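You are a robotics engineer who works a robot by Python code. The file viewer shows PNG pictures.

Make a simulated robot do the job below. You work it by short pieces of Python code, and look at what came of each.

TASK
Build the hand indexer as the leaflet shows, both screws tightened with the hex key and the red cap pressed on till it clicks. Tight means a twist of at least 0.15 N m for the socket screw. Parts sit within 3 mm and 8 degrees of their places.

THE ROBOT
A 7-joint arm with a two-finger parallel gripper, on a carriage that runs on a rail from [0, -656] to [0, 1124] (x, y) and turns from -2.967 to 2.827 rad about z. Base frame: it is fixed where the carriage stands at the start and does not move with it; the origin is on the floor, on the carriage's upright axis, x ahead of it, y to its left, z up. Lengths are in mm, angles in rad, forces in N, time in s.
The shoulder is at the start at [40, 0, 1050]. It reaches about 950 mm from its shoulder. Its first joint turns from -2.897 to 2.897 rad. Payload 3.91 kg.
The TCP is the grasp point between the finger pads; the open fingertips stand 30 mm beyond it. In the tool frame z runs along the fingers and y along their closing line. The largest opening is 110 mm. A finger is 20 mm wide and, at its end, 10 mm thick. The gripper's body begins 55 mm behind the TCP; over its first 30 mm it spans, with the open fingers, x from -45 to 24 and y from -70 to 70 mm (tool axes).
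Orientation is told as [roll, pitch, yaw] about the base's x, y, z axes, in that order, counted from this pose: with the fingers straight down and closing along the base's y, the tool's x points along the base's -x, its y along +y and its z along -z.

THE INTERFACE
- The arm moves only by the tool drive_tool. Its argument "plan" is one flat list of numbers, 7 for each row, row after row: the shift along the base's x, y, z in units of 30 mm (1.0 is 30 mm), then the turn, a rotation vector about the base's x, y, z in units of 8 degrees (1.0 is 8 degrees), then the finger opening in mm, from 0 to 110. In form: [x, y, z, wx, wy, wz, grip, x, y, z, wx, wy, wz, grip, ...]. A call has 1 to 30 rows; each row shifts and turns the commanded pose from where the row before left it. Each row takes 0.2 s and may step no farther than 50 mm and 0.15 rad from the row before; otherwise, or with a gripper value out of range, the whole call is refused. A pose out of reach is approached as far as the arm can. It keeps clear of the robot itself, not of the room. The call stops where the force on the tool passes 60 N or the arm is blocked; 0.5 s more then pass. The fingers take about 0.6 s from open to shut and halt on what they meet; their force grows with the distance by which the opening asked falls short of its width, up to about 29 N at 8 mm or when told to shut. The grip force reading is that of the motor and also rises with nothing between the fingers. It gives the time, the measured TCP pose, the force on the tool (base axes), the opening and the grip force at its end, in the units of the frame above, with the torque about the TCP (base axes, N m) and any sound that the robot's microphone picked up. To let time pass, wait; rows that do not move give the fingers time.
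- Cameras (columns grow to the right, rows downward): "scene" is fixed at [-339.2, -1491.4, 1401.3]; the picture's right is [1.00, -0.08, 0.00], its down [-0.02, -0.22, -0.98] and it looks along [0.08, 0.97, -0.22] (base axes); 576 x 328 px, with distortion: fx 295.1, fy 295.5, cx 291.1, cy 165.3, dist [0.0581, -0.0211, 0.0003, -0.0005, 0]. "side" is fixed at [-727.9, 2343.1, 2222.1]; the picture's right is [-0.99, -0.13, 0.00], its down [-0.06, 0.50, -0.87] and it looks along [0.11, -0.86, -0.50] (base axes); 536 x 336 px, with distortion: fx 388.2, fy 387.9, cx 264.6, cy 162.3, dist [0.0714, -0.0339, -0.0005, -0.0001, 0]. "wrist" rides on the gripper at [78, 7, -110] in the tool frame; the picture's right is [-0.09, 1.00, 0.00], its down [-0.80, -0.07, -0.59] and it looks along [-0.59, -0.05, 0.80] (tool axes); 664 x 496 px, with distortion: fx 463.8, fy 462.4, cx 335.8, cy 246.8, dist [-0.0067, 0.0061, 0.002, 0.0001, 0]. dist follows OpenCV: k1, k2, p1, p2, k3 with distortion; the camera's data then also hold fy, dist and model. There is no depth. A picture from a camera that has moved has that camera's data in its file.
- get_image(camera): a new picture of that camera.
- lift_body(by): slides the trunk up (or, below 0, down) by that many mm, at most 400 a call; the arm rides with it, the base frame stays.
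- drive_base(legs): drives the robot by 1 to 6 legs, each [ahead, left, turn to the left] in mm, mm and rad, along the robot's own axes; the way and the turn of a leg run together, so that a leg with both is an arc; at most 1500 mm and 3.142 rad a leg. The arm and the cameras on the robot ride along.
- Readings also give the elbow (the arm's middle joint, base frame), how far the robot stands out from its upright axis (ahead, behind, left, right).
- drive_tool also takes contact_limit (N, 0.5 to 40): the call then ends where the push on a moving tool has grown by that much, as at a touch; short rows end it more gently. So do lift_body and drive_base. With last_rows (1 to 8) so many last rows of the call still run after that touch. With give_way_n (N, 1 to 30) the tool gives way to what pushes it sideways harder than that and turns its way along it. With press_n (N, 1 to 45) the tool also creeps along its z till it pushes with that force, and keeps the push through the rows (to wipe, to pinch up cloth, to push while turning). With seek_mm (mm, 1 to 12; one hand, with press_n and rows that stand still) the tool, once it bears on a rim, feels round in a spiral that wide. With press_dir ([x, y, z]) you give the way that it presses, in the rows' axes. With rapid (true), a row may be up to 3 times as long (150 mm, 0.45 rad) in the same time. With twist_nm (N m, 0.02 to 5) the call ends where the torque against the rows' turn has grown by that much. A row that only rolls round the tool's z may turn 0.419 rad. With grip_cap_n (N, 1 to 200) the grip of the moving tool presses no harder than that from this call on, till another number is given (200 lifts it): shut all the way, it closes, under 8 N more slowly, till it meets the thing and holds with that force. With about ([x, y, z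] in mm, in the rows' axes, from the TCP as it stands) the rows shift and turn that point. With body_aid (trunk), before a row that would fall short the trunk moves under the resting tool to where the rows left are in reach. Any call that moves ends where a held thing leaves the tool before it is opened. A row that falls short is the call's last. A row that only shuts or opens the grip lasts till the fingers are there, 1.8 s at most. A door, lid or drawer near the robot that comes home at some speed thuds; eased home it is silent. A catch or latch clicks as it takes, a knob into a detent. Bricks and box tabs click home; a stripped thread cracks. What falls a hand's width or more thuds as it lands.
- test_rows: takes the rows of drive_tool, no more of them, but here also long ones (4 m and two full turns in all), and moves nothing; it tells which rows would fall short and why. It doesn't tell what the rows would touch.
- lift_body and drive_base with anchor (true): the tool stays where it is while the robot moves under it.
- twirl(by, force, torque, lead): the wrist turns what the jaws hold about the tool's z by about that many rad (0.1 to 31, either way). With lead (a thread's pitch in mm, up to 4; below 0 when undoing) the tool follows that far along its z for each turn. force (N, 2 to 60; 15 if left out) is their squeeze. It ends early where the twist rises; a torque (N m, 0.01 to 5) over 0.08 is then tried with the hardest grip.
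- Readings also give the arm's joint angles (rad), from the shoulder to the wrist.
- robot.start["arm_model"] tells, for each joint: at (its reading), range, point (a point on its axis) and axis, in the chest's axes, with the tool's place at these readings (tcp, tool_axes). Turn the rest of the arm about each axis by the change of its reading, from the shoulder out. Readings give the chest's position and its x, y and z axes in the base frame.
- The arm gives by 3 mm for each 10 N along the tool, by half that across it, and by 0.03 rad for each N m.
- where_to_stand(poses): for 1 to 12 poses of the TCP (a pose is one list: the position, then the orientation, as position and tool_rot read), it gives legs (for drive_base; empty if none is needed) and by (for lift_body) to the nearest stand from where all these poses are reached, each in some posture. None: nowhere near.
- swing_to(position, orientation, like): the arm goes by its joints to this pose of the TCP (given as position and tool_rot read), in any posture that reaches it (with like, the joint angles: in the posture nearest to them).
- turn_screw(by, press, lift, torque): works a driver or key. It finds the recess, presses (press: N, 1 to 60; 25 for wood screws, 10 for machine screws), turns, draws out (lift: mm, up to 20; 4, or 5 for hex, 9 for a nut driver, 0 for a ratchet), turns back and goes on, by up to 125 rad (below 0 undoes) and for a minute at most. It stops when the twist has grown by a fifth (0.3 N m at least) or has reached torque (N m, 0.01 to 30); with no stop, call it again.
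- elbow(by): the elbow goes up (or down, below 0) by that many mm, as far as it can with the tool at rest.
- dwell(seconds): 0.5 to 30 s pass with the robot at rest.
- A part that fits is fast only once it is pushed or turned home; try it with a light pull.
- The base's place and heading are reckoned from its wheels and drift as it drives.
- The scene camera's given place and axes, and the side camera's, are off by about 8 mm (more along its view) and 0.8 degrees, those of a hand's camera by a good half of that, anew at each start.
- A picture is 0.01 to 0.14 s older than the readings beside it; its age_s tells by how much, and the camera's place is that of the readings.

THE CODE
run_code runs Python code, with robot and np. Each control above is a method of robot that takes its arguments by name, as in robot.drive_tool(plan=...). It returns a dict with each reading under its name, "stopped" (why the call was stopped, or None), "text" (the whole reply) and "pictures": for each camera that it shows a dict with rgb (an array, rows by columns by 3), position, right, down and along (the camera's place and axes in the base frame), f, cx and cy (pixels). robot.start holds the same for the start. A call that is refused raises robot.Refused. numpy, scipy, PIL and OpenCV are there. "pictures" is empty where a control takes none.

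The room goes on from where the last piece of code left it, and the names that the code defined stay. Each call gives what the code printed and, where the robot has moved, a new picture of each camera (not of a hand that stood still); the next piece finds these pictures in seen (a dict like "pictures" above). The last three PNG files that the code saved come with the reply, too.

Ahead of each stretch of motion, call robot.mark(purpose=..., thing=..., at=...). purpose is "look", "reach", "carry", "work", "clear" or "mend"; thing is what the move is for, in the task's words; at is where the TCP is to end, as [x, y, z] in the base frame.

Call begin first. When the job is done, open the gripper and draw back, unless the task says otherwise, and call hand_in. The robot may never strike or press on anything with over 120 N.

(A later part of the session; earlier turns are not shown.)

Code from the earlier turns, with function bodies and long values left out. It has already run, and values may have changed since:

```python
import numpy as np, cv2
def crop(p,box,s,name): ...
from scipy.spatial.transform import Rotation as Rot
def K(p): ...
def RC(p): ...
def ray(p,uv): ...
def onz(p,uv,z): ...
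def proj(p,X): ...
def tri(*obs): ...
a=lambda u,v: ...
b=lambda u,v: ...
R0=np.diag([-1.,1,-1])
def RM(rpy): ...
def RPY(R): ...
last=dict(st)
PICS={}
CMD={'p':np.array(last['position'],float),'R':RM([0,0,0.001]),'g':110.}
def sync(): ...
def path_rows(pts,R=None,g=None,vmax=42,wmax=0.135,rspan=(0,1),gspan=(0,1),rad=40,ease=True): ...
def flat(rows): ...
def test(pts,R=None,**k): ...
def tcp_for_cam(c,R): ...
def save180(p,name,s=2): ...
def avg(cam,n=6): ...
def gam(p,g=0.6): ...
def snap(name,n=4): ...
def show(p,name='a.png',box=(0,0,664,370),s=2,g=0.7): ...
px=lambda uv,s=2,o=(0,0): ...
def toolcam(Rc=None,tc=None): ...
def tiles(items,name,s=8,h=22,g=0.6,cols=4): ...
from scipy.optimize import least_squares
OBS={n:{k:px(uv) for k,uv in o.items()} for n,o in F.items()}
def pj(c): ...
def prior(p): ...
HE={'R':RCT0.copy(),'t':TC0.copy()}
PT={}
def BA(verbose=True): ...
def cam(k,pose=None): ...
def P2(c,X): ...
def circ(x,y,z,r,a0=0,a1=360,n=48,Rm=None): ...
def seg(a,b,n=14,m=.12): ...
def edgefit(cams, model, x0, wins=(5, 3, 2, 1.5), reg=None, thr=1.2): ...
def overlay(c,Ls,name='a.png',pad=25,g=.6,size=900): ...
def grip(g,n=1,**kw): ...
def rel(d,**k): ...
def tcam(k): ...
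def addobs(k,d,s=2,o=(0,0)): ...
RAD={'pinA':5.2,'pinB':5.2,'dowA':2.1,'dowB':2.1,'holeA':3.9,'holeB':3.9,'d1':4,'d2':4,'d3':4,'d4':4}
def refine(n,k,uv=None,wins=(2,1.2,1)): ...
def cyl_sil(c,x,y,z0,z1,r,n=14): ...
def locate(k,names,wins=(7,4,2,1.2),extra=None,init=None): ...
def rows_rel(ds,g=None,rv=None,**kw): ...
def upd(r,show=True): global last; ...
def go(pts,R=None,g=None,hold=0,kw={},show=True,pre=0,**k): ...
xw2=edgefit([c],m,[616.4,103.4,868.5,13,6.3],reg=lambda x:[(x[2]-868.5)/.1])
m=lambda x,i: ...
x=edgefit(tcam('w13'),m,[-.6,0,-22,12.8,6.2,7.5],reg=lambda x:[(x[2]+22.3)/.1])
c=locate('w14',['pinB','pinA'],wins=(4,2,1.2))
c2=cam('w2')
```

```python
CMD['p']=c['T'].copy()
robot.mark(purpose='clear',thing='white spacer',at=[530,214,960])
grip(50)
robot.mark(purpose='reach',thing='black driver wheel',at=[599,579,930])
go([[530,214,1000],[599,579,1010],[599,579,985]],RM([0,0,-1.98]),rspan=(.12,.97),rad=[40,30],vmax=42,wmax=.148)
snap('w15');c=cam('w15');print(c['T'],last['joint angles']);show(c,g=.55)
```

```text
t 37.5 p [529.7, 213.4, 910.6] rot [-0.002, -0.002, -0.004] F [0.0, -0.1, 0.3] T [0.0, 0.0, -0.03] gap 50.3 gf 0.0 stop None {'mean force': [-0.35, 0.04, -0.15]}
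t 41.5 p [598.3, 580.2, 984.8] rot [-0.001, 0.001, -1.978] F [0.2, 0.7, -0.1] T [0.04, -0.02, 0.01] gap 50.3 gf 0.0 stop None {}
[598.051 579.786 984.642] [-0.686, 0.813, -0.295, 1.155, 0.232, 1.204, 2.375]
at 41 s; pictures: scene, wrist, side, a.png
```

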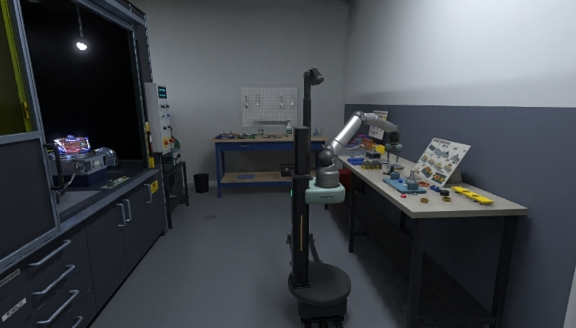

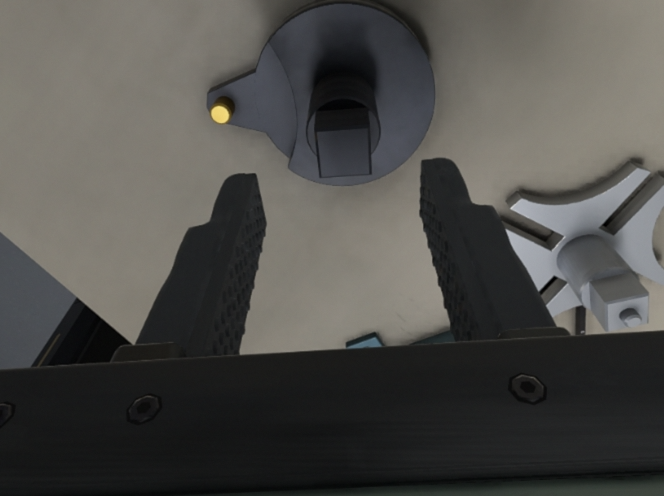

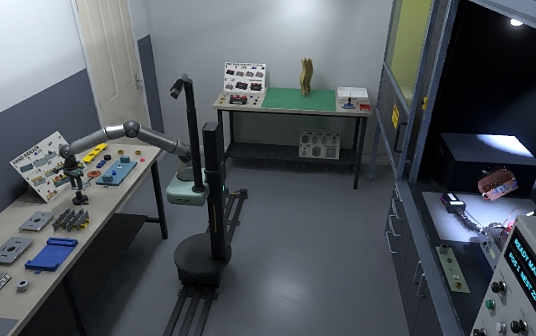

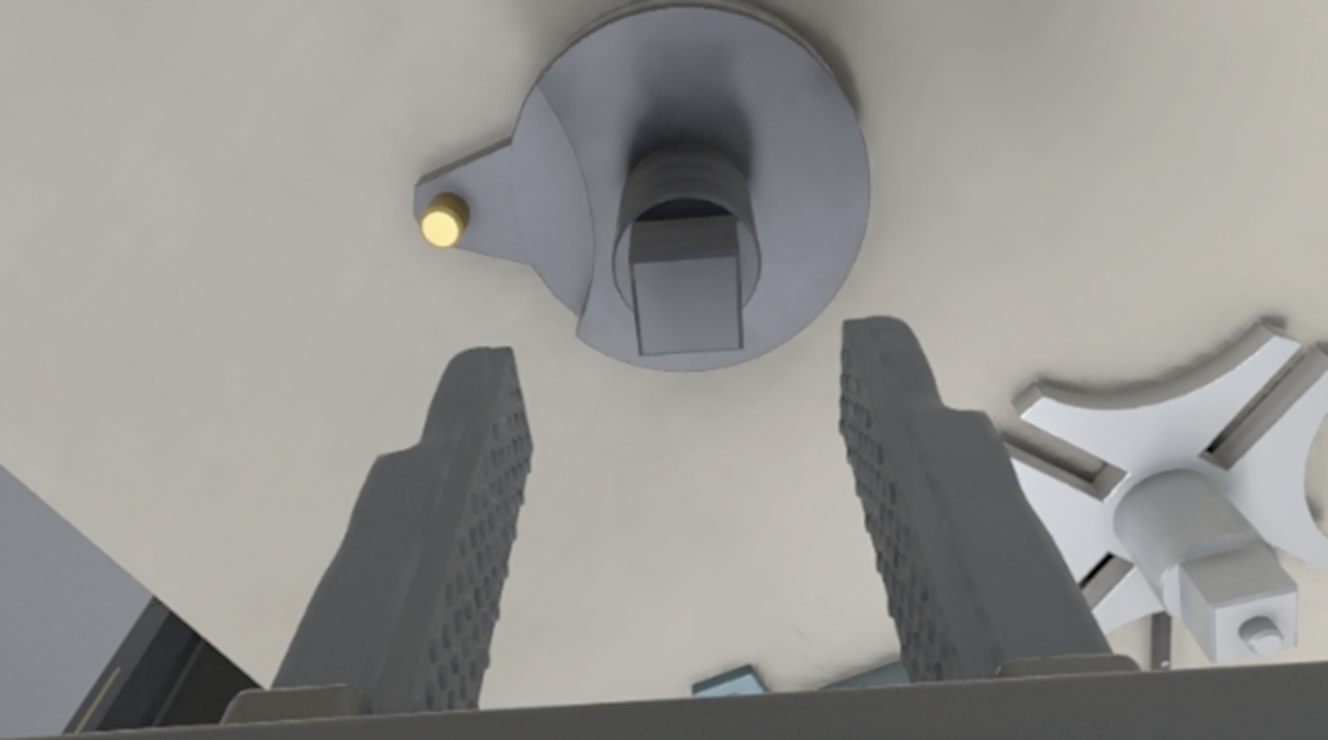

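```python
addobs('w15',{'startop':(1265,639),'kdot':(1165,664),'crank':(441,228)});addobs('w2',{'crank':(1161,154)})
for n in ('pinB','holeA','dowA','d3'): OBS[n]['w13']=tuple(refine(n,'w13',P2(cam('w13'),PT[n])[0],wins=(3,1.5,1))[0])
addobs('w13',{'kdot':(1210,652)})
BA()
tiles([(PICS[k],uv) for n in('startop','crank','kdot') for k,uv in OBS[n].items()],'b.png',h=16,cols=5)
c=cam('w15')
def square(x,y,z,a,th,n=12,Rm=None):
    P=[np.array([np.cos(th+np.pi/4+k*np.pi/2),np.sin(th+np.pi/4+k*np.pi/2),0])*a/2**.5 for k in range(4)]
    P=[np.array([x,y,z])+(q if Rm is None else Rm@q) for q in P]
    return [seg(P[k],P[(k+1)%4],n) for k in range(4)]
for z in (925,930,935,940): print(z,onz(c,px((689,305)),z))
print(onz(c,px((688,371)),879),onz(c,px((688,6)),879),onz(c,px((870,185)),879))
```

```text
cost 35.34885401420396 he [ 0.316 -0.228 -0.023 -3.042 -2.     9.672 -0.465  0.688 -0.054] sd [0.256 0.136 0.104 0.475 0.226 0.703 0.08  0.172 0.5  ]
w1 [ 501.298   75.043 1154.423] [-0.002 -0.     0.002] d [ 0.425 -0.236  0.097] -cmd [0. 0. 0.]
w13 [531.658 215.035 955.204] [-0.003 -0.    -0.003] d [-0.238 -0.103 -0.149] -cmd [ 1.158  1.035 -0.796]
w15 [598.085 579.621 984.762] [-0.002  0.001 -1.978] d [ 0.035 -0.165  0.12 ] -cmd [-0.915  0.621 -0.238]
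w2 [ 508.485  430.006 1119.927] [-0.    -0.     0.002] d [-0.03   0.489  0.135] -cmd [0. 0. 0.]
w3 [ 640.845  383.824 1031.209] [-0.001  0.     0.002] d [-0.248 -0.26  -0.384] -cmd [ 0.845 -1.176  1.209]
w4 [ 498.988  282.496 1032.027] [ 0.001 -0.003 -0.001] d [-0.385 -0.37  -0.692] -cmd [-1.012  2.496  2.027]
w7 [531.757 292.004 961.96 ] [-0.    -0.002  0.   ] d [0.47  0.777 0.988] -cmd [ 0.757 -2.196 -0.04 ]
pinA [530.449 214.104 918.799]
pinB [530.444 294.207 918.806]
holeA [518.698 131.948 919.843]
dowA [545.539 132.11  929.487]
dowB [515.628 376.21  929.491]
d1 [648.823 304.069 872.163]
d2 [693.404 311.936 873.54 ]
d3 [657.365 259.36  867.79 ]
d4 [701.804 267.375 869.408]
kdot [668.984 359.136 865.189]
sc2 [690.014 186.048 886.025]
sc1 [689.634 142.197 886.026]
pAc1 [502.721 120.698 919.788]
pAc2 [502.625 143.502 919.796]
pBc1 [502.852 364.429 919.759]
pBc2 [502.779 387.946 919.811]
startop [681.664 437.563 927.093]
holeB [542.91  376.351 919.847]
crank [548.775 603.556 877.349]
{('d3', 'w13'): array([ 0.9, -1.9]), ('pBc1', 'w2'): array([-1. ,  0.3])}
925 [599.783 579.296 925.   ]
930 [600.803 581.391 930.   ]
935 [601.824 583.485 935.   ]
940 [602.844 585.58  940.   ]
[581.759 544.147 879.   ] [620.401 617.502 879.   ] [639.305 566.598 879.   ]
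at 41 s; pictures: b.png
```

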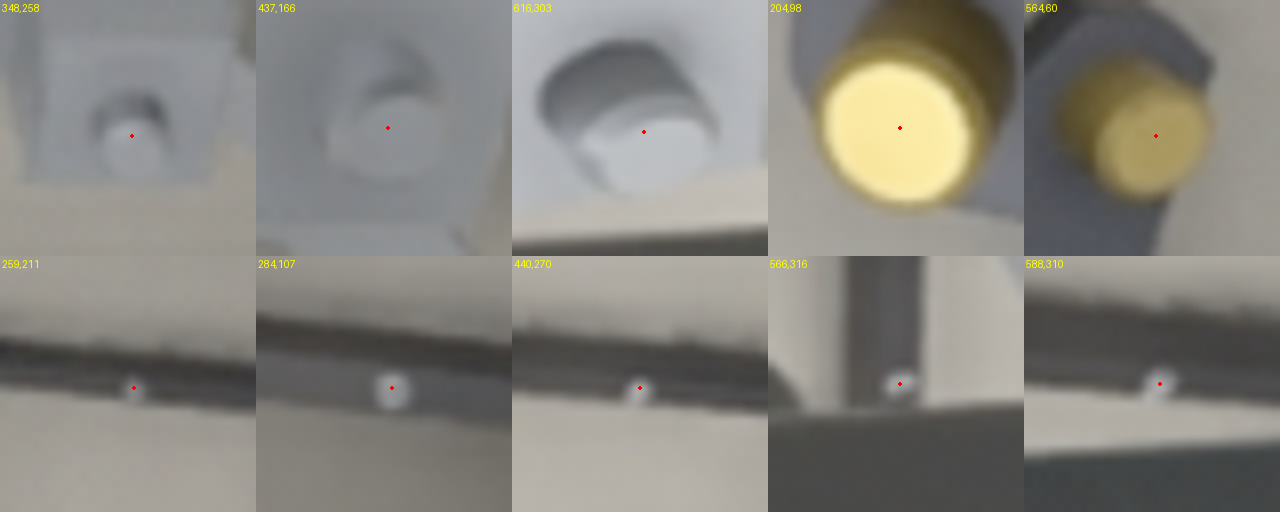

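```python
del OBS['d3']['w13']
OBS['startop']={'w2':(348+133/8-.5,258+149/8-.5),'w3':(437+(401-256)/8-.5,166+138/8-.5),'w15':(616+(654-512)/8-.5,303+156/8-.5)}
OBS['crank']={'w15':(204+(897-768)/8-.5,98+133/8-.5),'w2':(564+(1153-1024)/8-.5,60+144/8-.5)}
BA(False);print(HE['t'],{k:PT[k] for k in('pinA','pinB','startop','crank','holeA','holeB','dowA','dowB')})
c=cam('w15')
# x,y,zdisc,rdisc,ztop,a,th,zsh,rhub
m=lambda x,i:[circ(x[0],x[1],x[2],x[3],-145,20),circ(x[0],x[1],x[2],x[3],20,100,20)]+square(x[0],x[1],x[4],x[5],x[6])+cyl_sil(c,x[0],x[1],885,910,x[8])+[circ(x[0],x[1],x[7],x[8],30,100,16),circ(x[0],x[1],x[7],x[8],165,200,8),circ(x[0],x[1],x[7],x[8],-70,-35,8)]
xd=edgefit(c,m,[601,581,879,41,929,20.5,-1.99,912,15],wins=(3,2,1.5));overlay(c,m(xd,0))
d=PT['crank'][:2]-xd[:2];print(np.linalg.norm(d),np.arctan2(d[1],d[0])-1.5*np.pi,c['T'])
```

```text
[  75.089    4.841 -100.522] {'pinA': array([530.516, 214.151, 918.573]), 'pinB': array([530.554, 294.29 , 918.588]), 'startop': array([681.269, 437.974, 929.227]), 'crank': array([548.976, 603.359, 878.159]), 'holeA': array([518.727, 131.877, 919.805]), 'holeB': array([542.839, 376.542, 919.805]), 'dowA': array([545.566, 132.053, 929.474]), 'dowB': array([515.556, 376.383, 929.474])}
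fit [-6.355e+07 -1.299e+08 -4.083e+08  8.224e+07 -3.108e+08  3.946e+07
 -1.989e+00 -3.423e+08  2.843e+07] medres 0.12 n 142 in 137
144568552.45940828 -3.59672394376894 [598.16  579.385 984.592]
at 41 s; pictures: a.png
```

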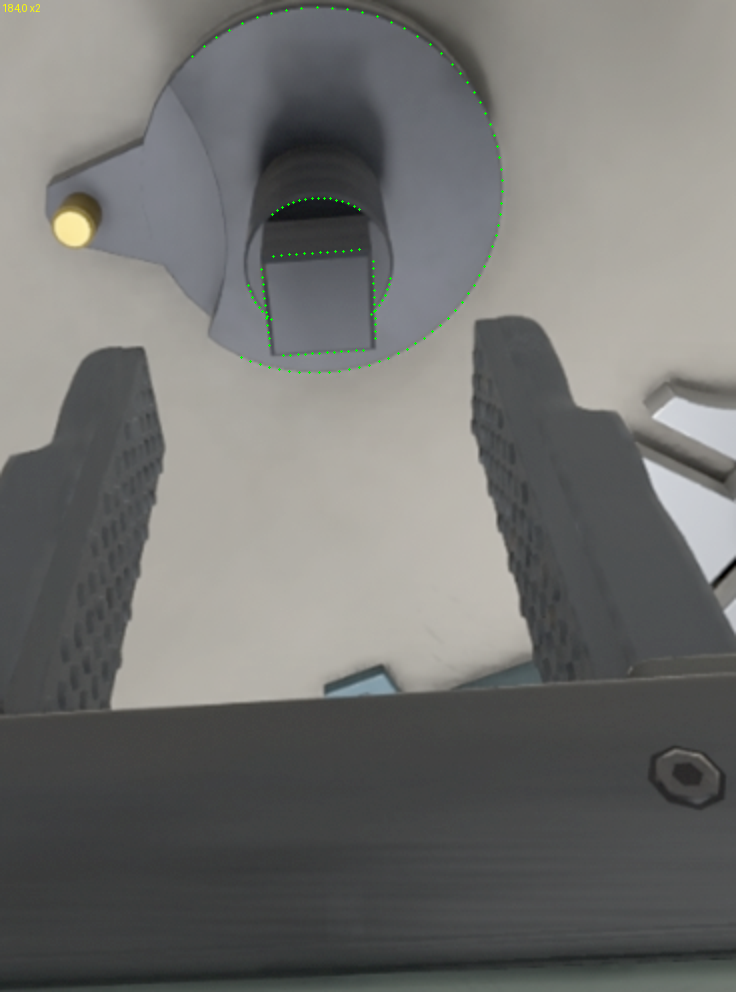

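```python
xd=edgefit(c,m,[601,581,878,41,929,20.5,-1.99,912,15],wins=(3,2,1.5),reg=lambda x:[(x[2]-878)/.1])
d=PT['crank'][:2]-xd[:2];print(np.linalg.norm(d),np.arctan2(d[1],d[0])-1.5*np.pi,c['T'])
```

```text
fit [600.268 580.298 878.     41.743 927.447  20.036  -1.988 909.776  14.886] medres 0.13 n 147 in 140
56.23758007872528 -1.9933220869171624 [598.16  579.385 984.592]
at 41 s; pictures: none, as the robot has not moved
```

```python
def setc(c): CMD['p']=c['T'].copy()
setc(c)
robot.mark(purpose='reach',thing='black driver wheel',at=[600.3,580.3,942.5])
go([600.3,580.3,942.5],RM([0,0,-1.99]),vmax=14)
grip(0,grip_cap_n=200)
snap('w16');c=cam('w16');print(c['T']);show(c,g=.55)
ct=tcam('w16')
md=lambda x,i:[circ(x[0],x[1],x[2],x[3],110,215)]+[square(x[0],x[1],x[4],x[5],x[6])[k] for k in(1,3)]+[circ(x[0],x[1],x[7],x[8],145,215,16),circ(x[0]+x[9]*np.sin(x[6]),x[1]-x[9]*np.cos(x[6]),x[2],x[10],n=24)]
dz=878-c['T'][2]
xh=edgefit(ct,md,[0,0,dz,41.74,dz+49.45,20,0,dz+31.8,14.9,56.3,4.1],wins=(5,3,2,1.5),reg=lambda x:[(x[3]-41.74)/.02]);overlay(ct,md(xh,0),'b.png')
```

```text
t 42.8 p [601.5, 579.2, 945.2] rot [-0.001, 0.003, -1.987] F [-0.7, 0.8, 0.3] T [-0.01, 0.02, 0.03] gap 50.3 gf 0.1 stop None {}
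t 43.6 p [601.1, 579.4, 945.2] rot [-0.001, 0.003, -1.987] F [0.0, -0.5, 0.5] T [0.04, -0.07, -0.02] gap 20.0 gf 28.9 stop None {'mean force': [-0.66, 0.4, 0.07]}
[601.313 579.546 945.705]
fit [  0.138   0.106 -67.291  41.74  -57.088  76.879  -0.005 -34.354  14.252
  56.602   4.039] medres 0.13 n 102 in 89
at 44 s; pictures: scene, wrist, side, a.png, b.png
```

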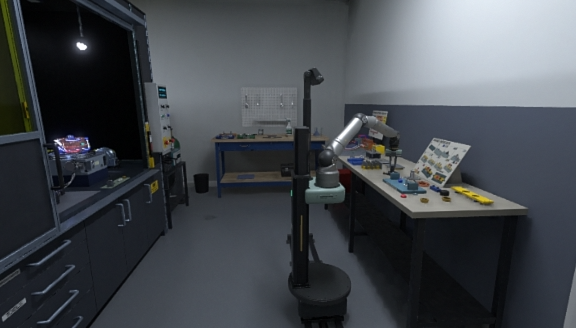

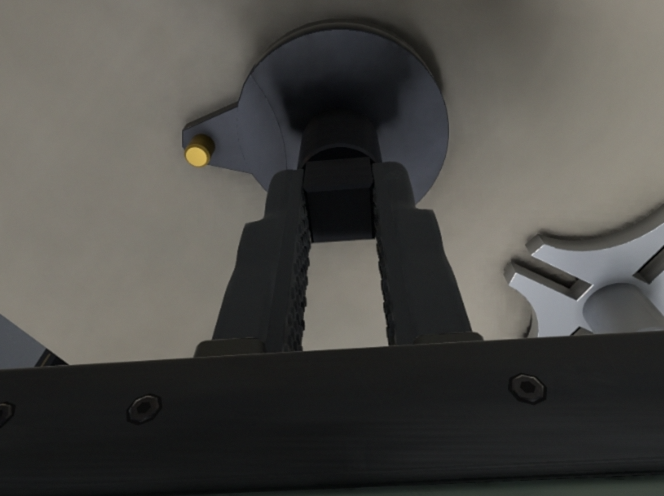

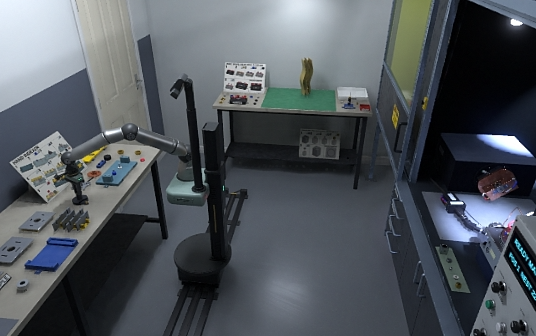

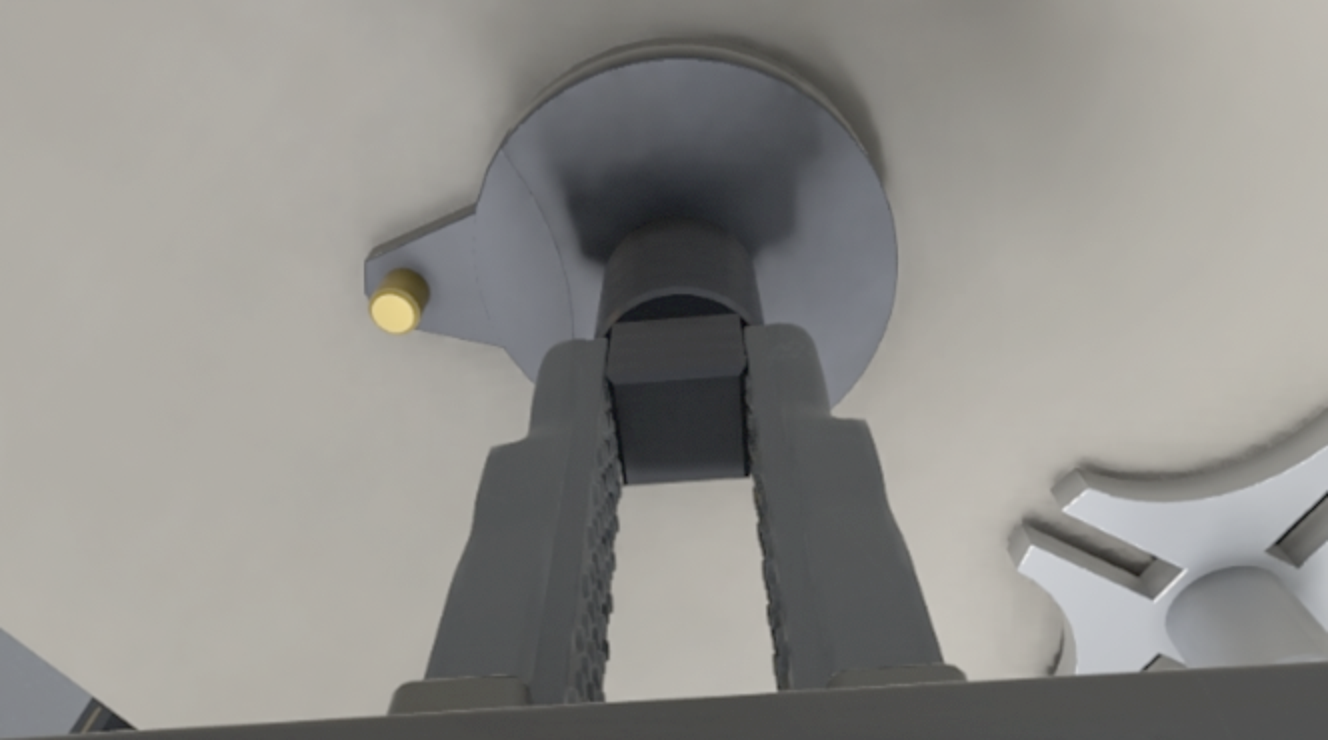

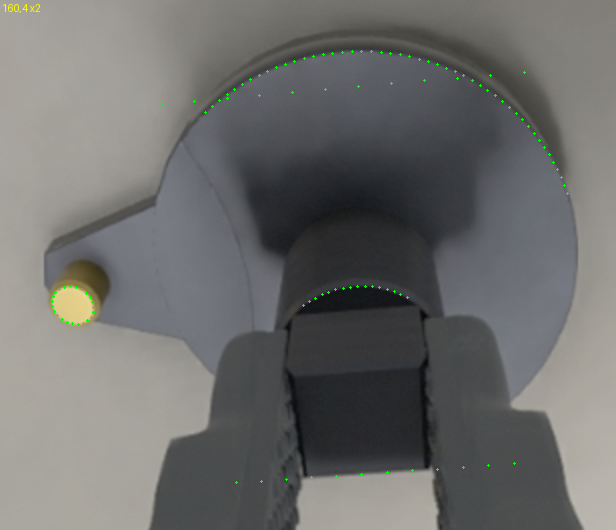

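```python
CMD['p']=np.array([600.8,580,944.5])
robot.mark(purpose='carry',thing='black driver wheel',at=[530.5,214.2,972])
go([[600.8,580,1045],[530.5,214.2,1040],[530.5,214.2,1011]],RM([0,0,0.003]),rspan=(.15,.93),rad=[40,25],vmax=38,wmax=.14)
snap('w17');c=cam('w17');print(c['T']);show(c,g=.6)
ct=tcam('w17')
md=lambda x,i:[circ(x[0],x[1],x[2],x[3],70,215)]+[circ(x[0]+x[5]*np.sin(x[4]),x[1]-x[5]*np.cos(x[4]),x[2],x[6],n=24)]
for k in('w16','w17'):
    xh=edgefit(tcam(k),md,[0,0,-67.4,41.74,0,56.5,4.05],wins=(3,2,1.5),reg=lambda x:[(x[3]-41.74)/.02,(x[2]+67.5)/.6])
overlay(ct,md(xh,0),'b.png')
c=locate('w17',['pinB','holeA','dowA'],wins=(4,2,1.2));overlay(c,[circ(*PT[n],RAD[n]) for n in ['pinB','holeA','dowA']],'c.png',size=1300)
```

```text
t 48.2 p [528.4, 216.0, 1011.7] rot [0.001, 0.002, 0.006] F [0.3, 0.1, -9.1] T [0.02, -0.03, 0.01] gap 20.0 gf 29.2 stop None {}
[ 528.297  215.688 1011.137]
fit [  0.071   0.359 -67.155  41.741  -0.005  56.797   4.035] medres 0.11 n 71 in 64
fit [ -0.102   0.284 -67.071  41.741  -0.     56.972   4.213] medres 0.13 n 72 in 63
fit [ 1.066  0.004 -0.964 -0.004 -0.001  0.036] medres 0.07 n 102 in 100
w17 T [ 529.363  215.692 1010.173] rpy [0.    0.001 0.006] T-cmd [-1.137  1.492 -0.827]
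at 48 s; pictures: scene, wrist, side, a.png, b.png, c.png
```

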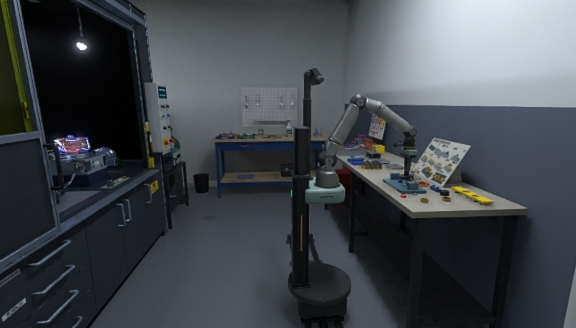

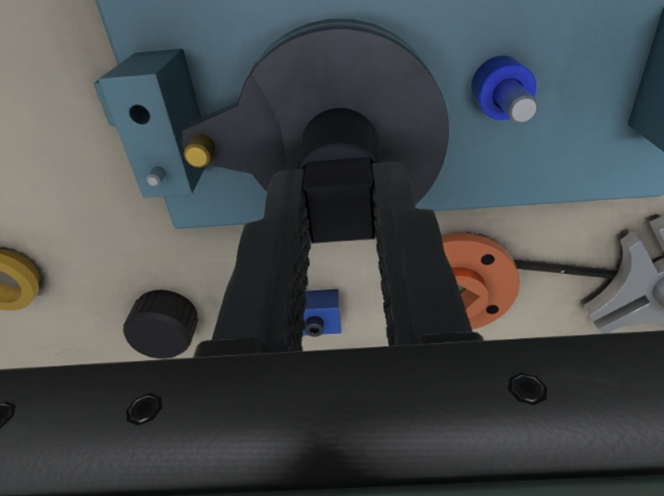

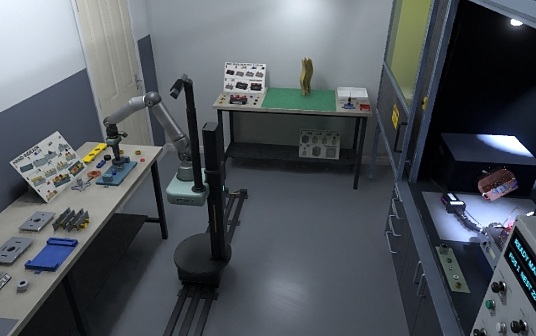

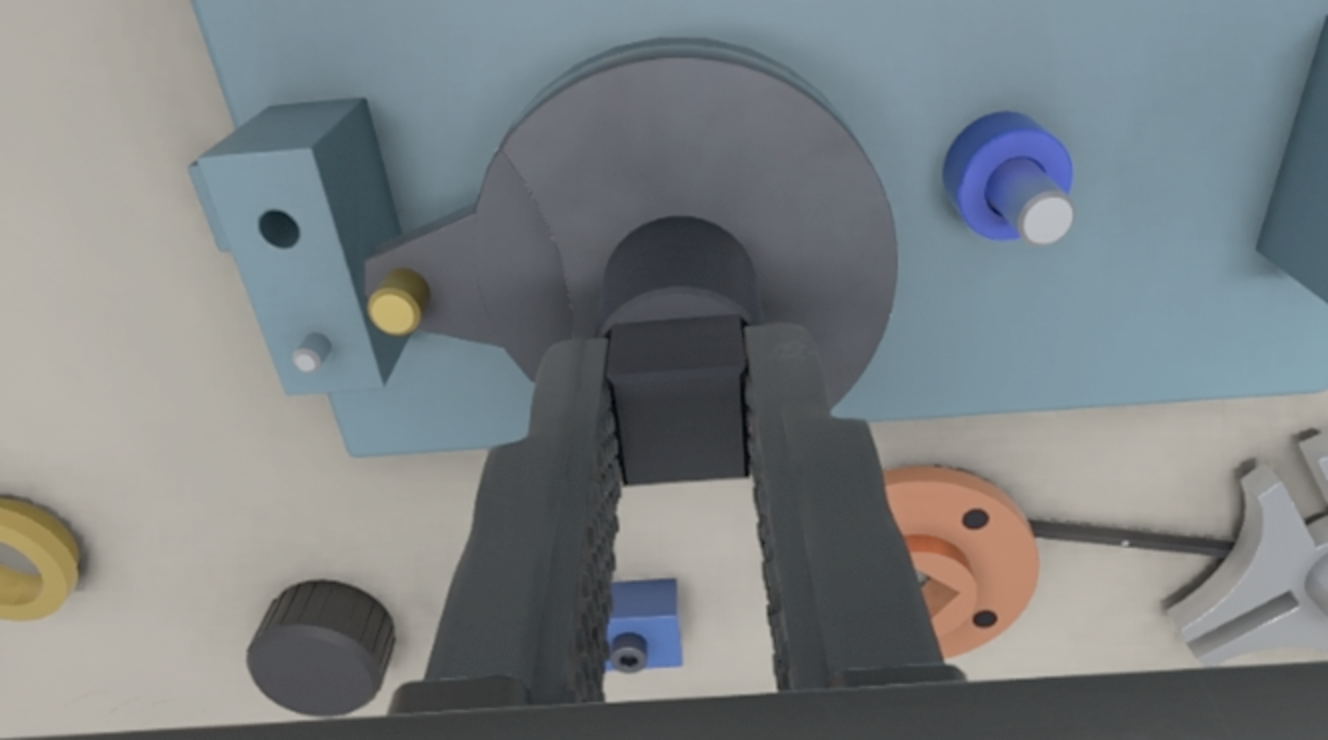

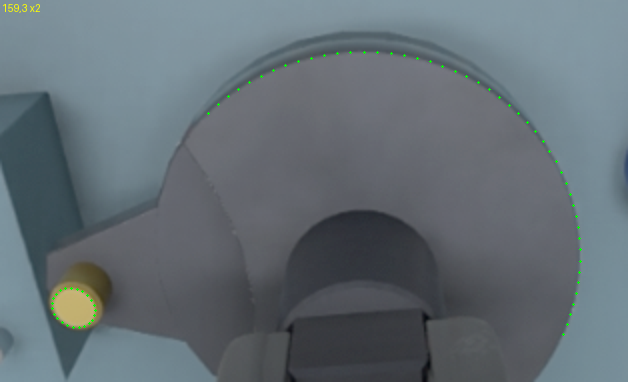

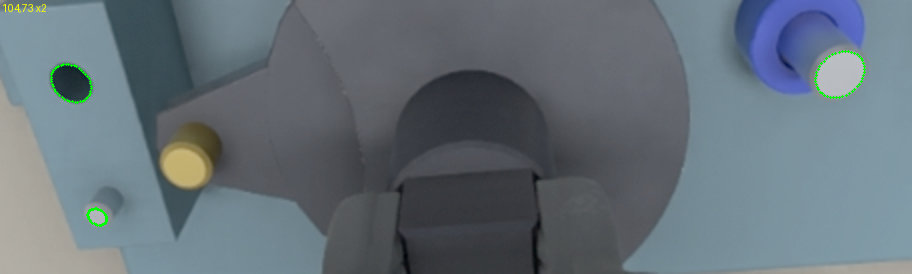

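```python
setc(c)
rows_rel([[1.3,-1.85,-2],[0,0,-1.5]])
snap('w18');c=locate('w18',['pinB','holeA','dowA'],wins=(4,2,1.2))
def inhand(c,v): return c['T']+c['Rt']@R0@np.array(v,float)
b_=inhand(c,[-.1,.3,-85.1]);e=PT['pinA']-b_;print('bottom',b_,e)
if np.abs(e[:2]).max()<1.5:
    setc(c)
    r=rows_rel([[e[0],e[1],-1],[0,0,-1.5],[0,0,-1.5],[0,0,-2],[0,0,-3]]+[[0,0,-4.5]]*5+[[0,0,-2]]*5,contact_limit=7)
    snap('w19');c=locate('w19',['pinB','holeA','dowA'],wins=(4,2,1.2));show(c,g=.6);print(inhand(c,[-.1,.3,-85.1]))
```

```text
t 49.0 p [532.8, 210.6, 1007.5] rot [0.001, 0.002, 0.006] F [-0.1, 0.3, -9.9] T [0.01, 0.0, -0.03] gap 20.0 gf 28.9 stop None {}
fit [ 0.209  0.465  0.207 -0.002 -0.003  0.03 ] medres 0.07 n 102 in 102
w18 T [ 532.703  211.595 1007.01 ] rpy [0.    0.002 0.006] T-cmd [ 2.04  -2.247  0.337]
bottom [532.464 211.895 921.91 ] [-1.948  2.256 -3.337]
at 49 s; pictures: scene, wrist, side
```

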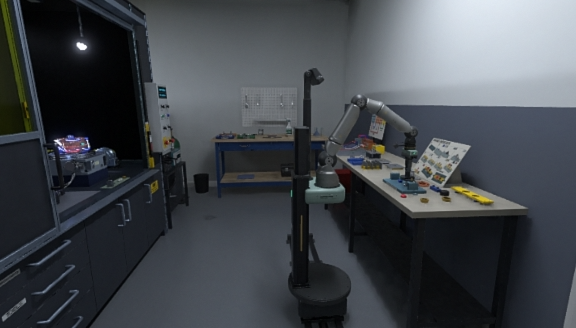

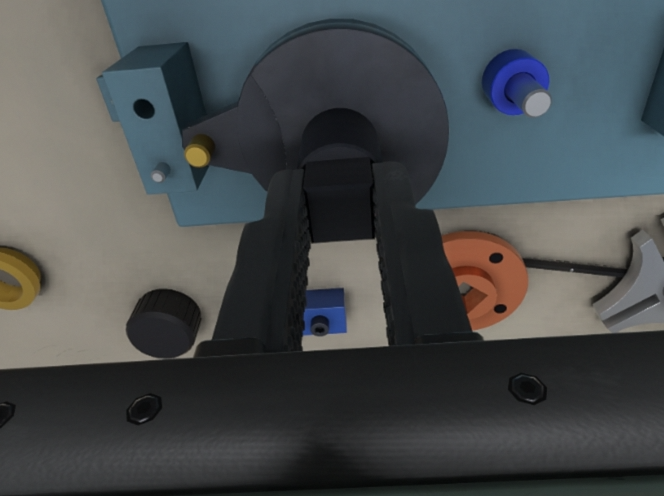

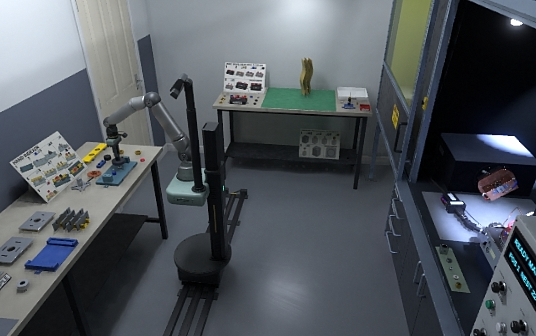

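```python
print(last['joint angles'],last['chest position'],PICS['w17']['q'])
for i in range(2):
    r=upd(robot.dwell(seconds=0.6));print(r['joint angles'],r['chest position'],r['robot x, y, heading'])
    snap('w18');c=locate('w18',['pinB','holeA','dowA'],wins=(4,2,1.2))
```

```text
[0.051, 0.384, -0.044, 1.798, 0.019, 0.96, -0.106] [0.1, 253.5, 1049.1] [ 0.044  0.372 -0.042  1.805  0.019  0.965 -0.098]
t 49.6 p [532.6, 210.7, 1007.5] rot [0.001, 0.002, 0.006] F [0.0, 0.7, -9.5] T [-0.01, 0.02, -0.02] gap 20.0 gf 28.1 stop None {'mean force': [-0.24, 0.07, -9.8]}
[0.051, 0.384, -0.044, 1.798, 0.019, 0.96, -0.106] [0.1, 253.5, 1049.1] [-1.3, 253.9, -0.002]
fit [ 0.245  0.259  0.096  0.001 -0.003  0.02 ] medres 0.07 n 102 in 102
w18 T [ 532.532  211.485 1006.894] rpy [0.    0.002 0.005] T-cmd [ 1.869 -2.357  0.221]
t 50.2 p [532.6, 210.7, 1007.5] rot [0.001, 0.002, 0.006] F [0.0, 0.6, -9.6] T [-0.03, -0.06, 0.02] gap 20.0 gf 29.0 stop None {'mean force': [0.0, -0.19, -10.1]}
[0.051, 0.384, -0.044, 1.798, 0.019, 0.96, -0.106] [0.1, 253.5, 1049.1] [-1.3, 253.9, -0.002]
fit [ 0.251  0.266  0.137 -0.001 -0.002  0.025] medres 0.07 n 102 in 102
w18 T [ 532.537  211.491 1006.934] rpy [0.    0.002 0.006] T-cmd [ 1.874 -2.351  0.261]
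at 50 s; pictures: scene, wrist, side
```

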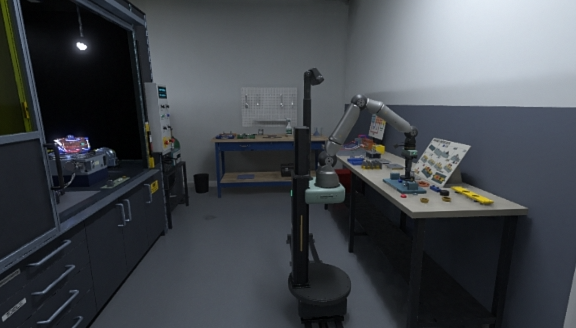

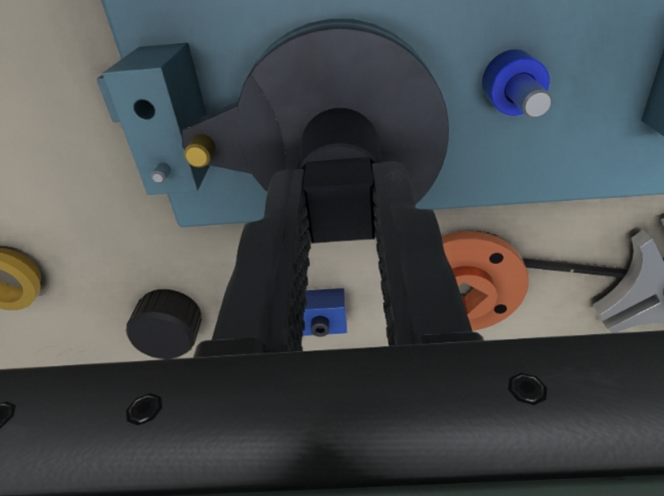

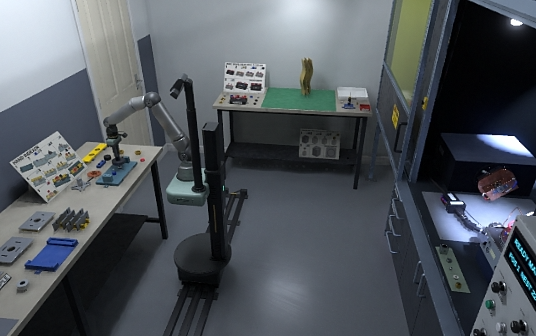

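```python
b_=inhand(c,[-.1,.3,-85.1]);e=PT['pinA']-b_;setc(c)
rows_rel([[e[0]/2,e[1]/2,-.6]]*2,contact_limit=7);print(last['joint angles'])
snap('w18b');c=locate('w18b',['pinB','holeA','dowA'],wins=(4,2,1.2))
b_=inhand(c,[-.1,.3,-85.1]);e=PT['pinA']-b_;print('bottom',b_,e)
if np.linalg.norm(e[:2])<1.2:
    setc(c)
    r=rows_rel([[e[0]*.7,e[1]*.7,-1],[0,0,-1.5],[0,0,-1.5],[0,0,-2],[0,0,-3]]+[[0,0,-4.5]]*5+[[0,0,-2]]*5,contact_limit=7)
    snap('w19');c=locate('w19',['pinB','holeA','dowA'],wins=(4,2,1.2));show(c,g=.6);print(inhand(c,[-.1,.3,-85.1]))
```

```text
t 51.1 p [531.0, 213.6, 1006.6] rot [0.001, 0.002, 0.006] F [-0.3, -0.1, -9.8] T [0.01, -0.02, -0.05] gap 20.0 gf 29.4 stop None {}
[0.045, 0.38, -0.044, 1.808, 0.019, 0.955, -0.099]
fit [ 0.223 -0.205 -0.528  0.009 -0.003 -0.012] medres 0.17 n 102 in 102
w18b T [ 530.798  214.053 1005.545] rpy [0.    0.001 0.005] T-cmd [ 0.036  0.203 -0.189]
bottom [530.581 214.369 920.445] [-0.065 -0.218 -1.872]
t 54.2 p [530.6, 215.5, 973.2] rot [0.001, 0.002, 0.006] F [0.7, 0.0, -8.6] T [-0.02, -0.03, -0.01] gap 20.0 gf 29.0 stop stopped in row 13: the force on the tool changed by as much as was asked; the commanded pose now lies on the row's line, as far along as the tool got {}
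fit [-0.001 -0.217 -0.854 -0.008 -0.003  0.017] medres 0.16 n 102 in 101
w19 T [530.504 214.571 972.656] rpy [0.    0.002 0.006] T-cmd [-0.096 -0.929 -0.544]
[530.273 214.87  887.556]
at 54 s; pictures: scene, wrist, side, a.png
```

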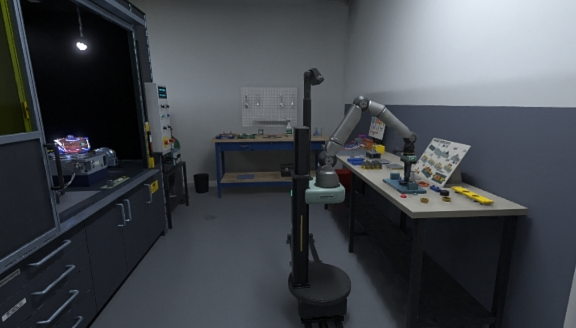

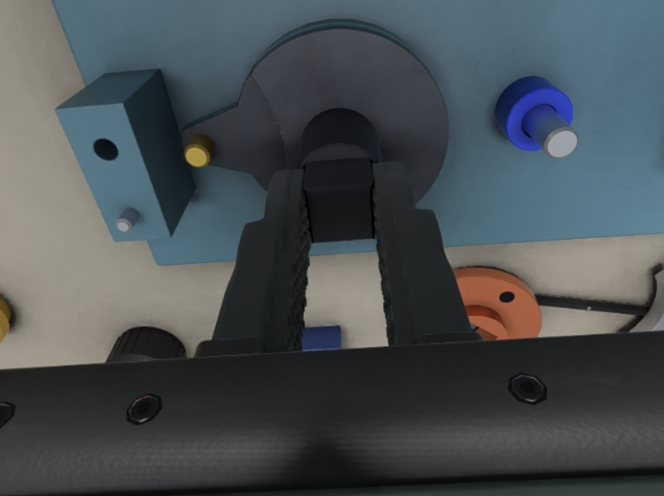

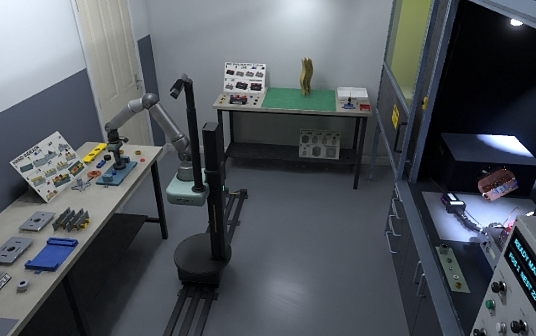

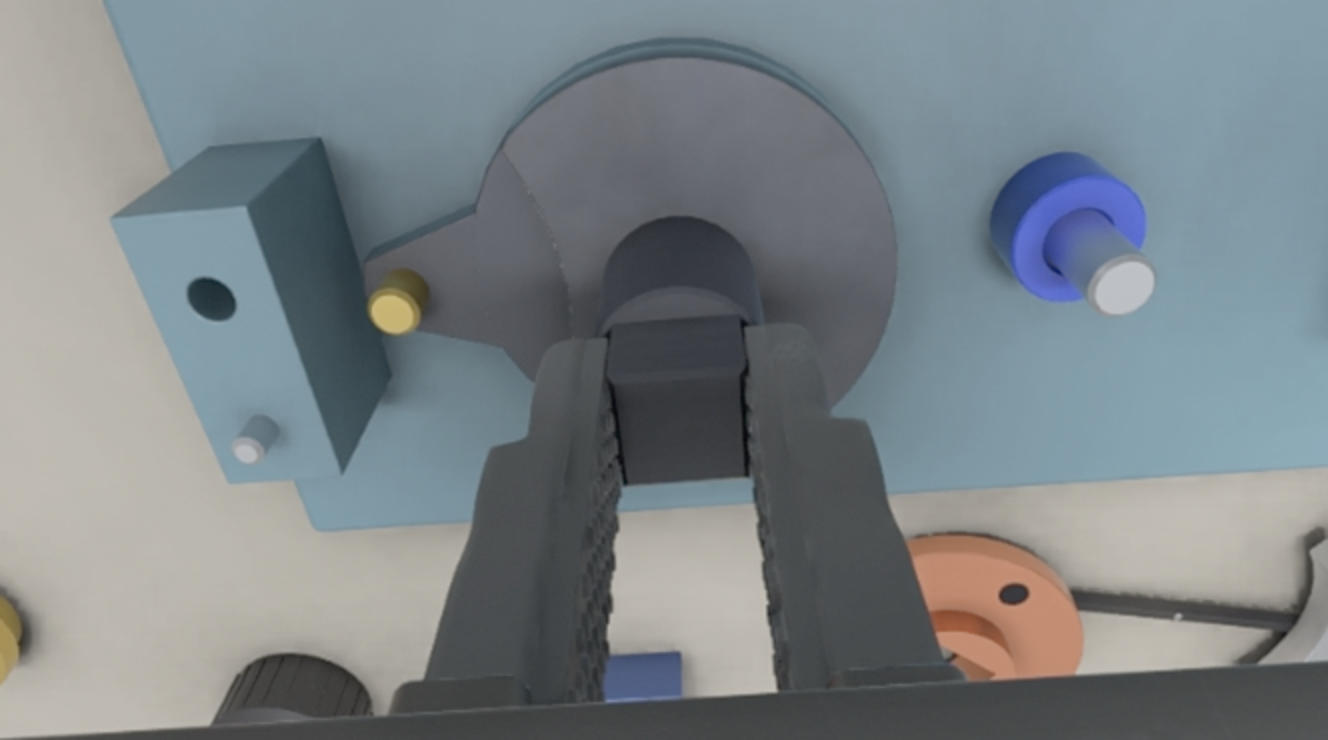

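```python
c2,c3,c15=cam('w2'),cam('w3'),cam('w15')
a5=lambda u,v:px((u,v),5,(150,160))
pts={'s1a':[(c2,a5(952,343)),(c3,px((808,238)))],'s1b':[(c2,a5(992,306)),(c3,px((835,214)))],'s2a':[(c2,a5(1100,316)),(c3,px((899,219)))],'s2b':[(c2,a5(1135,350)),(c3,px((919,245)))],
 't1':[(c2,a5(805,210)),(c3,px((721,140)))],'t2':[(c2,a5(860,170)),(c3,px((757,109)))],'t3':[(c2,a5(1266,188)),(c3,px((1014,131)))],'t4':[(c2,a5(1304,229)),(c3,px((1035,163)))],'t5':[(c2,a5(787,527)),(c3,px((696,374)))],'t6':[(c2,a5(829,562)),(c3,px((721,396)))]}
SP={n:tri(*o)[0] for n,o in pts.items()}
for n in SP: print(n,SP[n])
def starR(x): return Rot.from_rotvec([x[3],x[4],0]).as_matrix()@Rot.from_rotvec([0,0,x[5]]).as_matrix()
def star(x,slots=range(4),arcs=range(4),sq=range(4)):
    # x: centre of the top face, tilt x, tilt y, yaw, slot half width, arc radius, height of the square's top, its side
    R=starR(x);L=[]
    for k in slots:
        Q=R@Rot.from_rotvec([0,0,np.pi/4+k*np.pi/2]).as_matrix()
        for s in(-1,1): L.append(x[:3]+seg([20,s*x[6],0],[55,s*x[6],0])@Q.T)
    for k in arcs:
        Q=R@Rot.from_rotvec([0,0,k*np.pi/2]).as_matrix();L.append(x[:3]+circ(80,0,0,x[7],142,218,24)@Q.T)
    S=square(*(x[:3]+R@[0,0,x[8]]),x[9],0,Rm=R)
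    return L+[S[k] for k in sq]
def mp(k,r,s): return Rot.from_rotvec([0,0,np.pi/4+k*np.pi/2]).apply([r,s*5.4,0])
M={'s1a':mp(2,17,1),'s1b':mp(2,17,-1),'s2a':mp(1,17,1),'s2b':mp(1,17,-1),'t1':mp(2,56.5,1),'t2':mp(2,56.5,-1),'t3':mp(1,56.5,1),'t4':mp(1,56.5,-1),'t5':mp(3,56.5,-1),'t6':mp(3,56.5,1)}
s=least_squares(lambda x:np.concatenate([x[:3]+starR(x)@M[n]-SP[n] for n in M]),[680,435,870,0,0,0]);print(s.x,np.abs(s.fun).max())
ms=lambda x,i:[star(x,(1,2,3),(1,2,3)),star(x,(1,2,3),(1,2,3)),star(x,(0,1),(1,))][i]
xs=edgefit([c2,c3,c15],ms,np.r_[s.x,5.4,42.5,52,20],wins=(4,3,2,1.5))
for i,(cc,n) in enumerate(((c2,'a.png'),(c3,'b.png'),(c15,'c.png'))): overlay(cc,ms(xs,i),n)
print(starR(xs).T@(PT['startop']-xs[:3]))
```

```text
s1a [666.894 419.264 877.296]
s1b [661.438 427.028 874.647]
s2a [664.876 445.664 874.515]
s2b [673.211 451.819 874.097]
t1 [638.09  396.158 875.642]
t2 [631.164 406.237 875.159]
t3 [644.331 476.311 869.226]
t4 [653.525 483.167 869.156]
t5 [710.787 384.153 872.096]
t6 [717.873 391.598 874.957]
[680.152 433.9   873.086  -0.056   0.019  -0.165] 3.203083348229484
fit [680.861 433.699 872.061  -0.065   0.003  -0.168   5.549  42.86   51.391
  19.82 ] medres 0.23 n 505 in 442
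[ 0.144  0.611 57.324]
at 54 s; pictures: a.png, b.png, c.png
```

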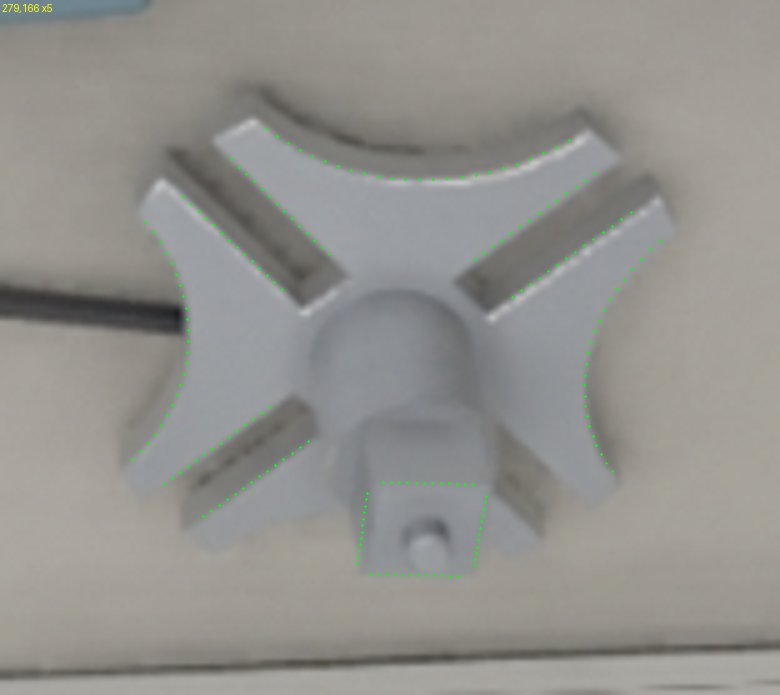

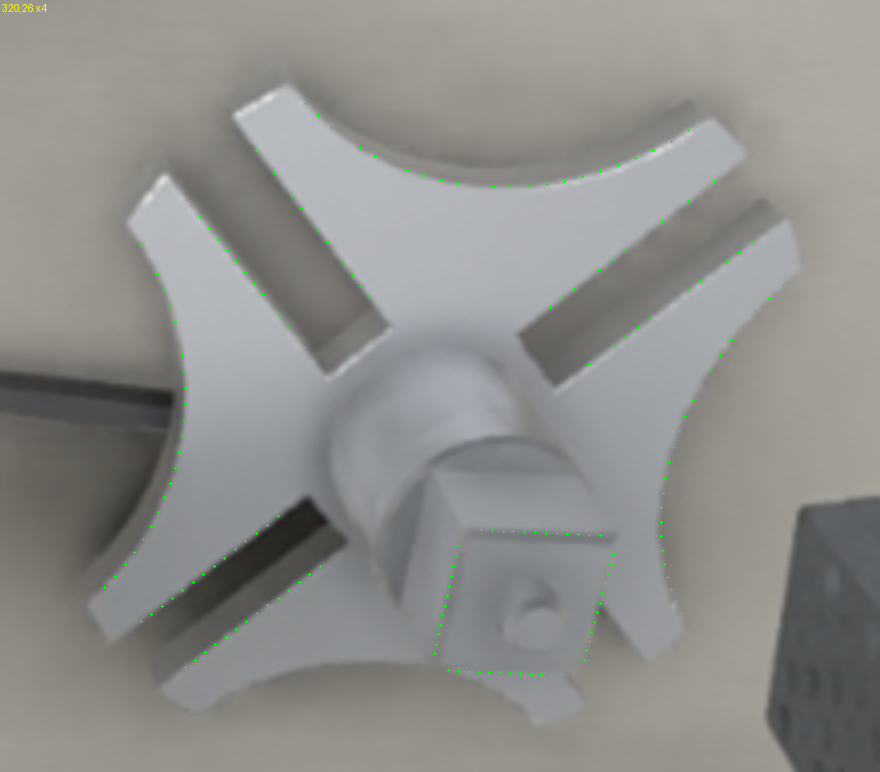

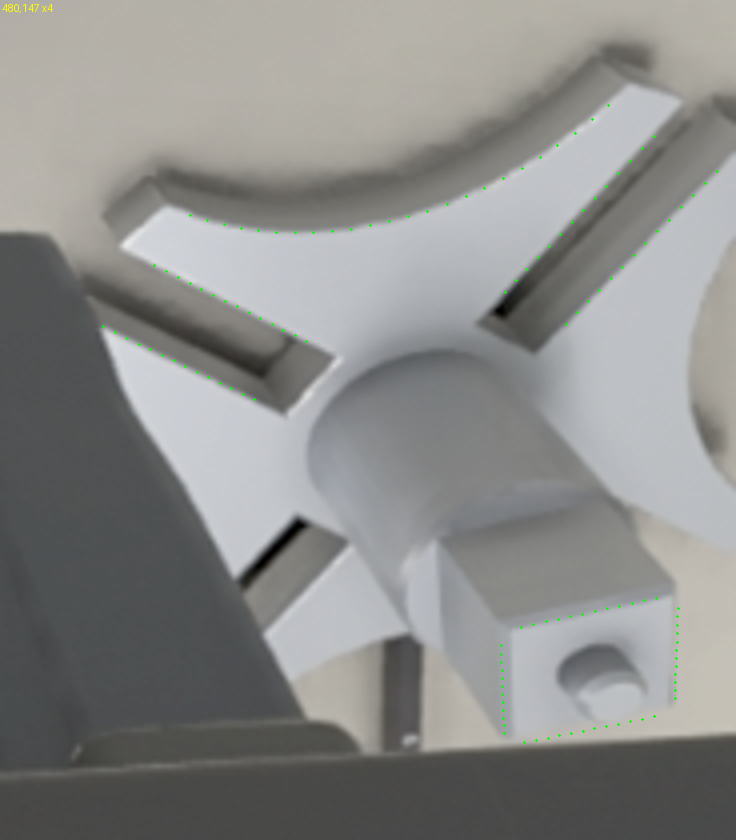

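```python
setc(c)
robot.mark(purpose='clear',thing='black driver wheel',at=[530.5,214,1005])
grip(44)
Rs=starR(xs);G=xs[:3]+Rs@[0,0,64.5]
robot.mark(purpose='reach',thing='star wheel',at=list(G))
go([[530.5,214.5,1025],G+Rs@[0,0,70],G+Rs@[0,0,25]],Rs@R0,rspan=(.15,.85),rad=[25,35],vmax=38)
snap('w20');c=cam('w20');print(c['T'],RPY(c['Rt']),RPY(Rs@R0));show(c,g=.7)
ms=lambda x,i:star(x,(1,2),(2,),())+[L[:10] for L in star(x,(),(1,),())]+[L[-10:] for L in star(x,(),(3,),())]+star(x,(),(),range(4))
xs2=edgefit(c,ms,xs,wins=(4,3,2,1.5),reg=lambda x:(x-xs)/[2,2,2,.005,.005,.02,.1,.1,1,.2]);overlay(c,ms(xs2,0),'b.png')
```

```text
t 54.8 p [528.7, 215.8, 973.4] rot [0.001, 0.0, 0.006] F [-0.3, 0.0, 1.2] T [0.02, -0.02, 0.03] gap 43.7 gf 0.0 stop None {'mean force': [-0.07, -0.42, -2.78]}
t 57.7 p [680.8, 438.6, 962.3] rot [-0.063, -0.008, -0.163] F [0.5, 0.6, -0.2] T [0.01, -0.02, 0.01] gap 43.7 gf 0.1 stop None {}
[680.419 439.533 962.307] [-0.064 -0.008 -0.163] [-0.064 -0.008 -0.168]
fit [680.88  433.264 872.952  -0.067   0.002  -0.17    5.629  42.855  50.628
  19.496] medres 0.13 n 153 in 137
at 58 s; pictures: scene, wrist, side, a.png, b.png
```

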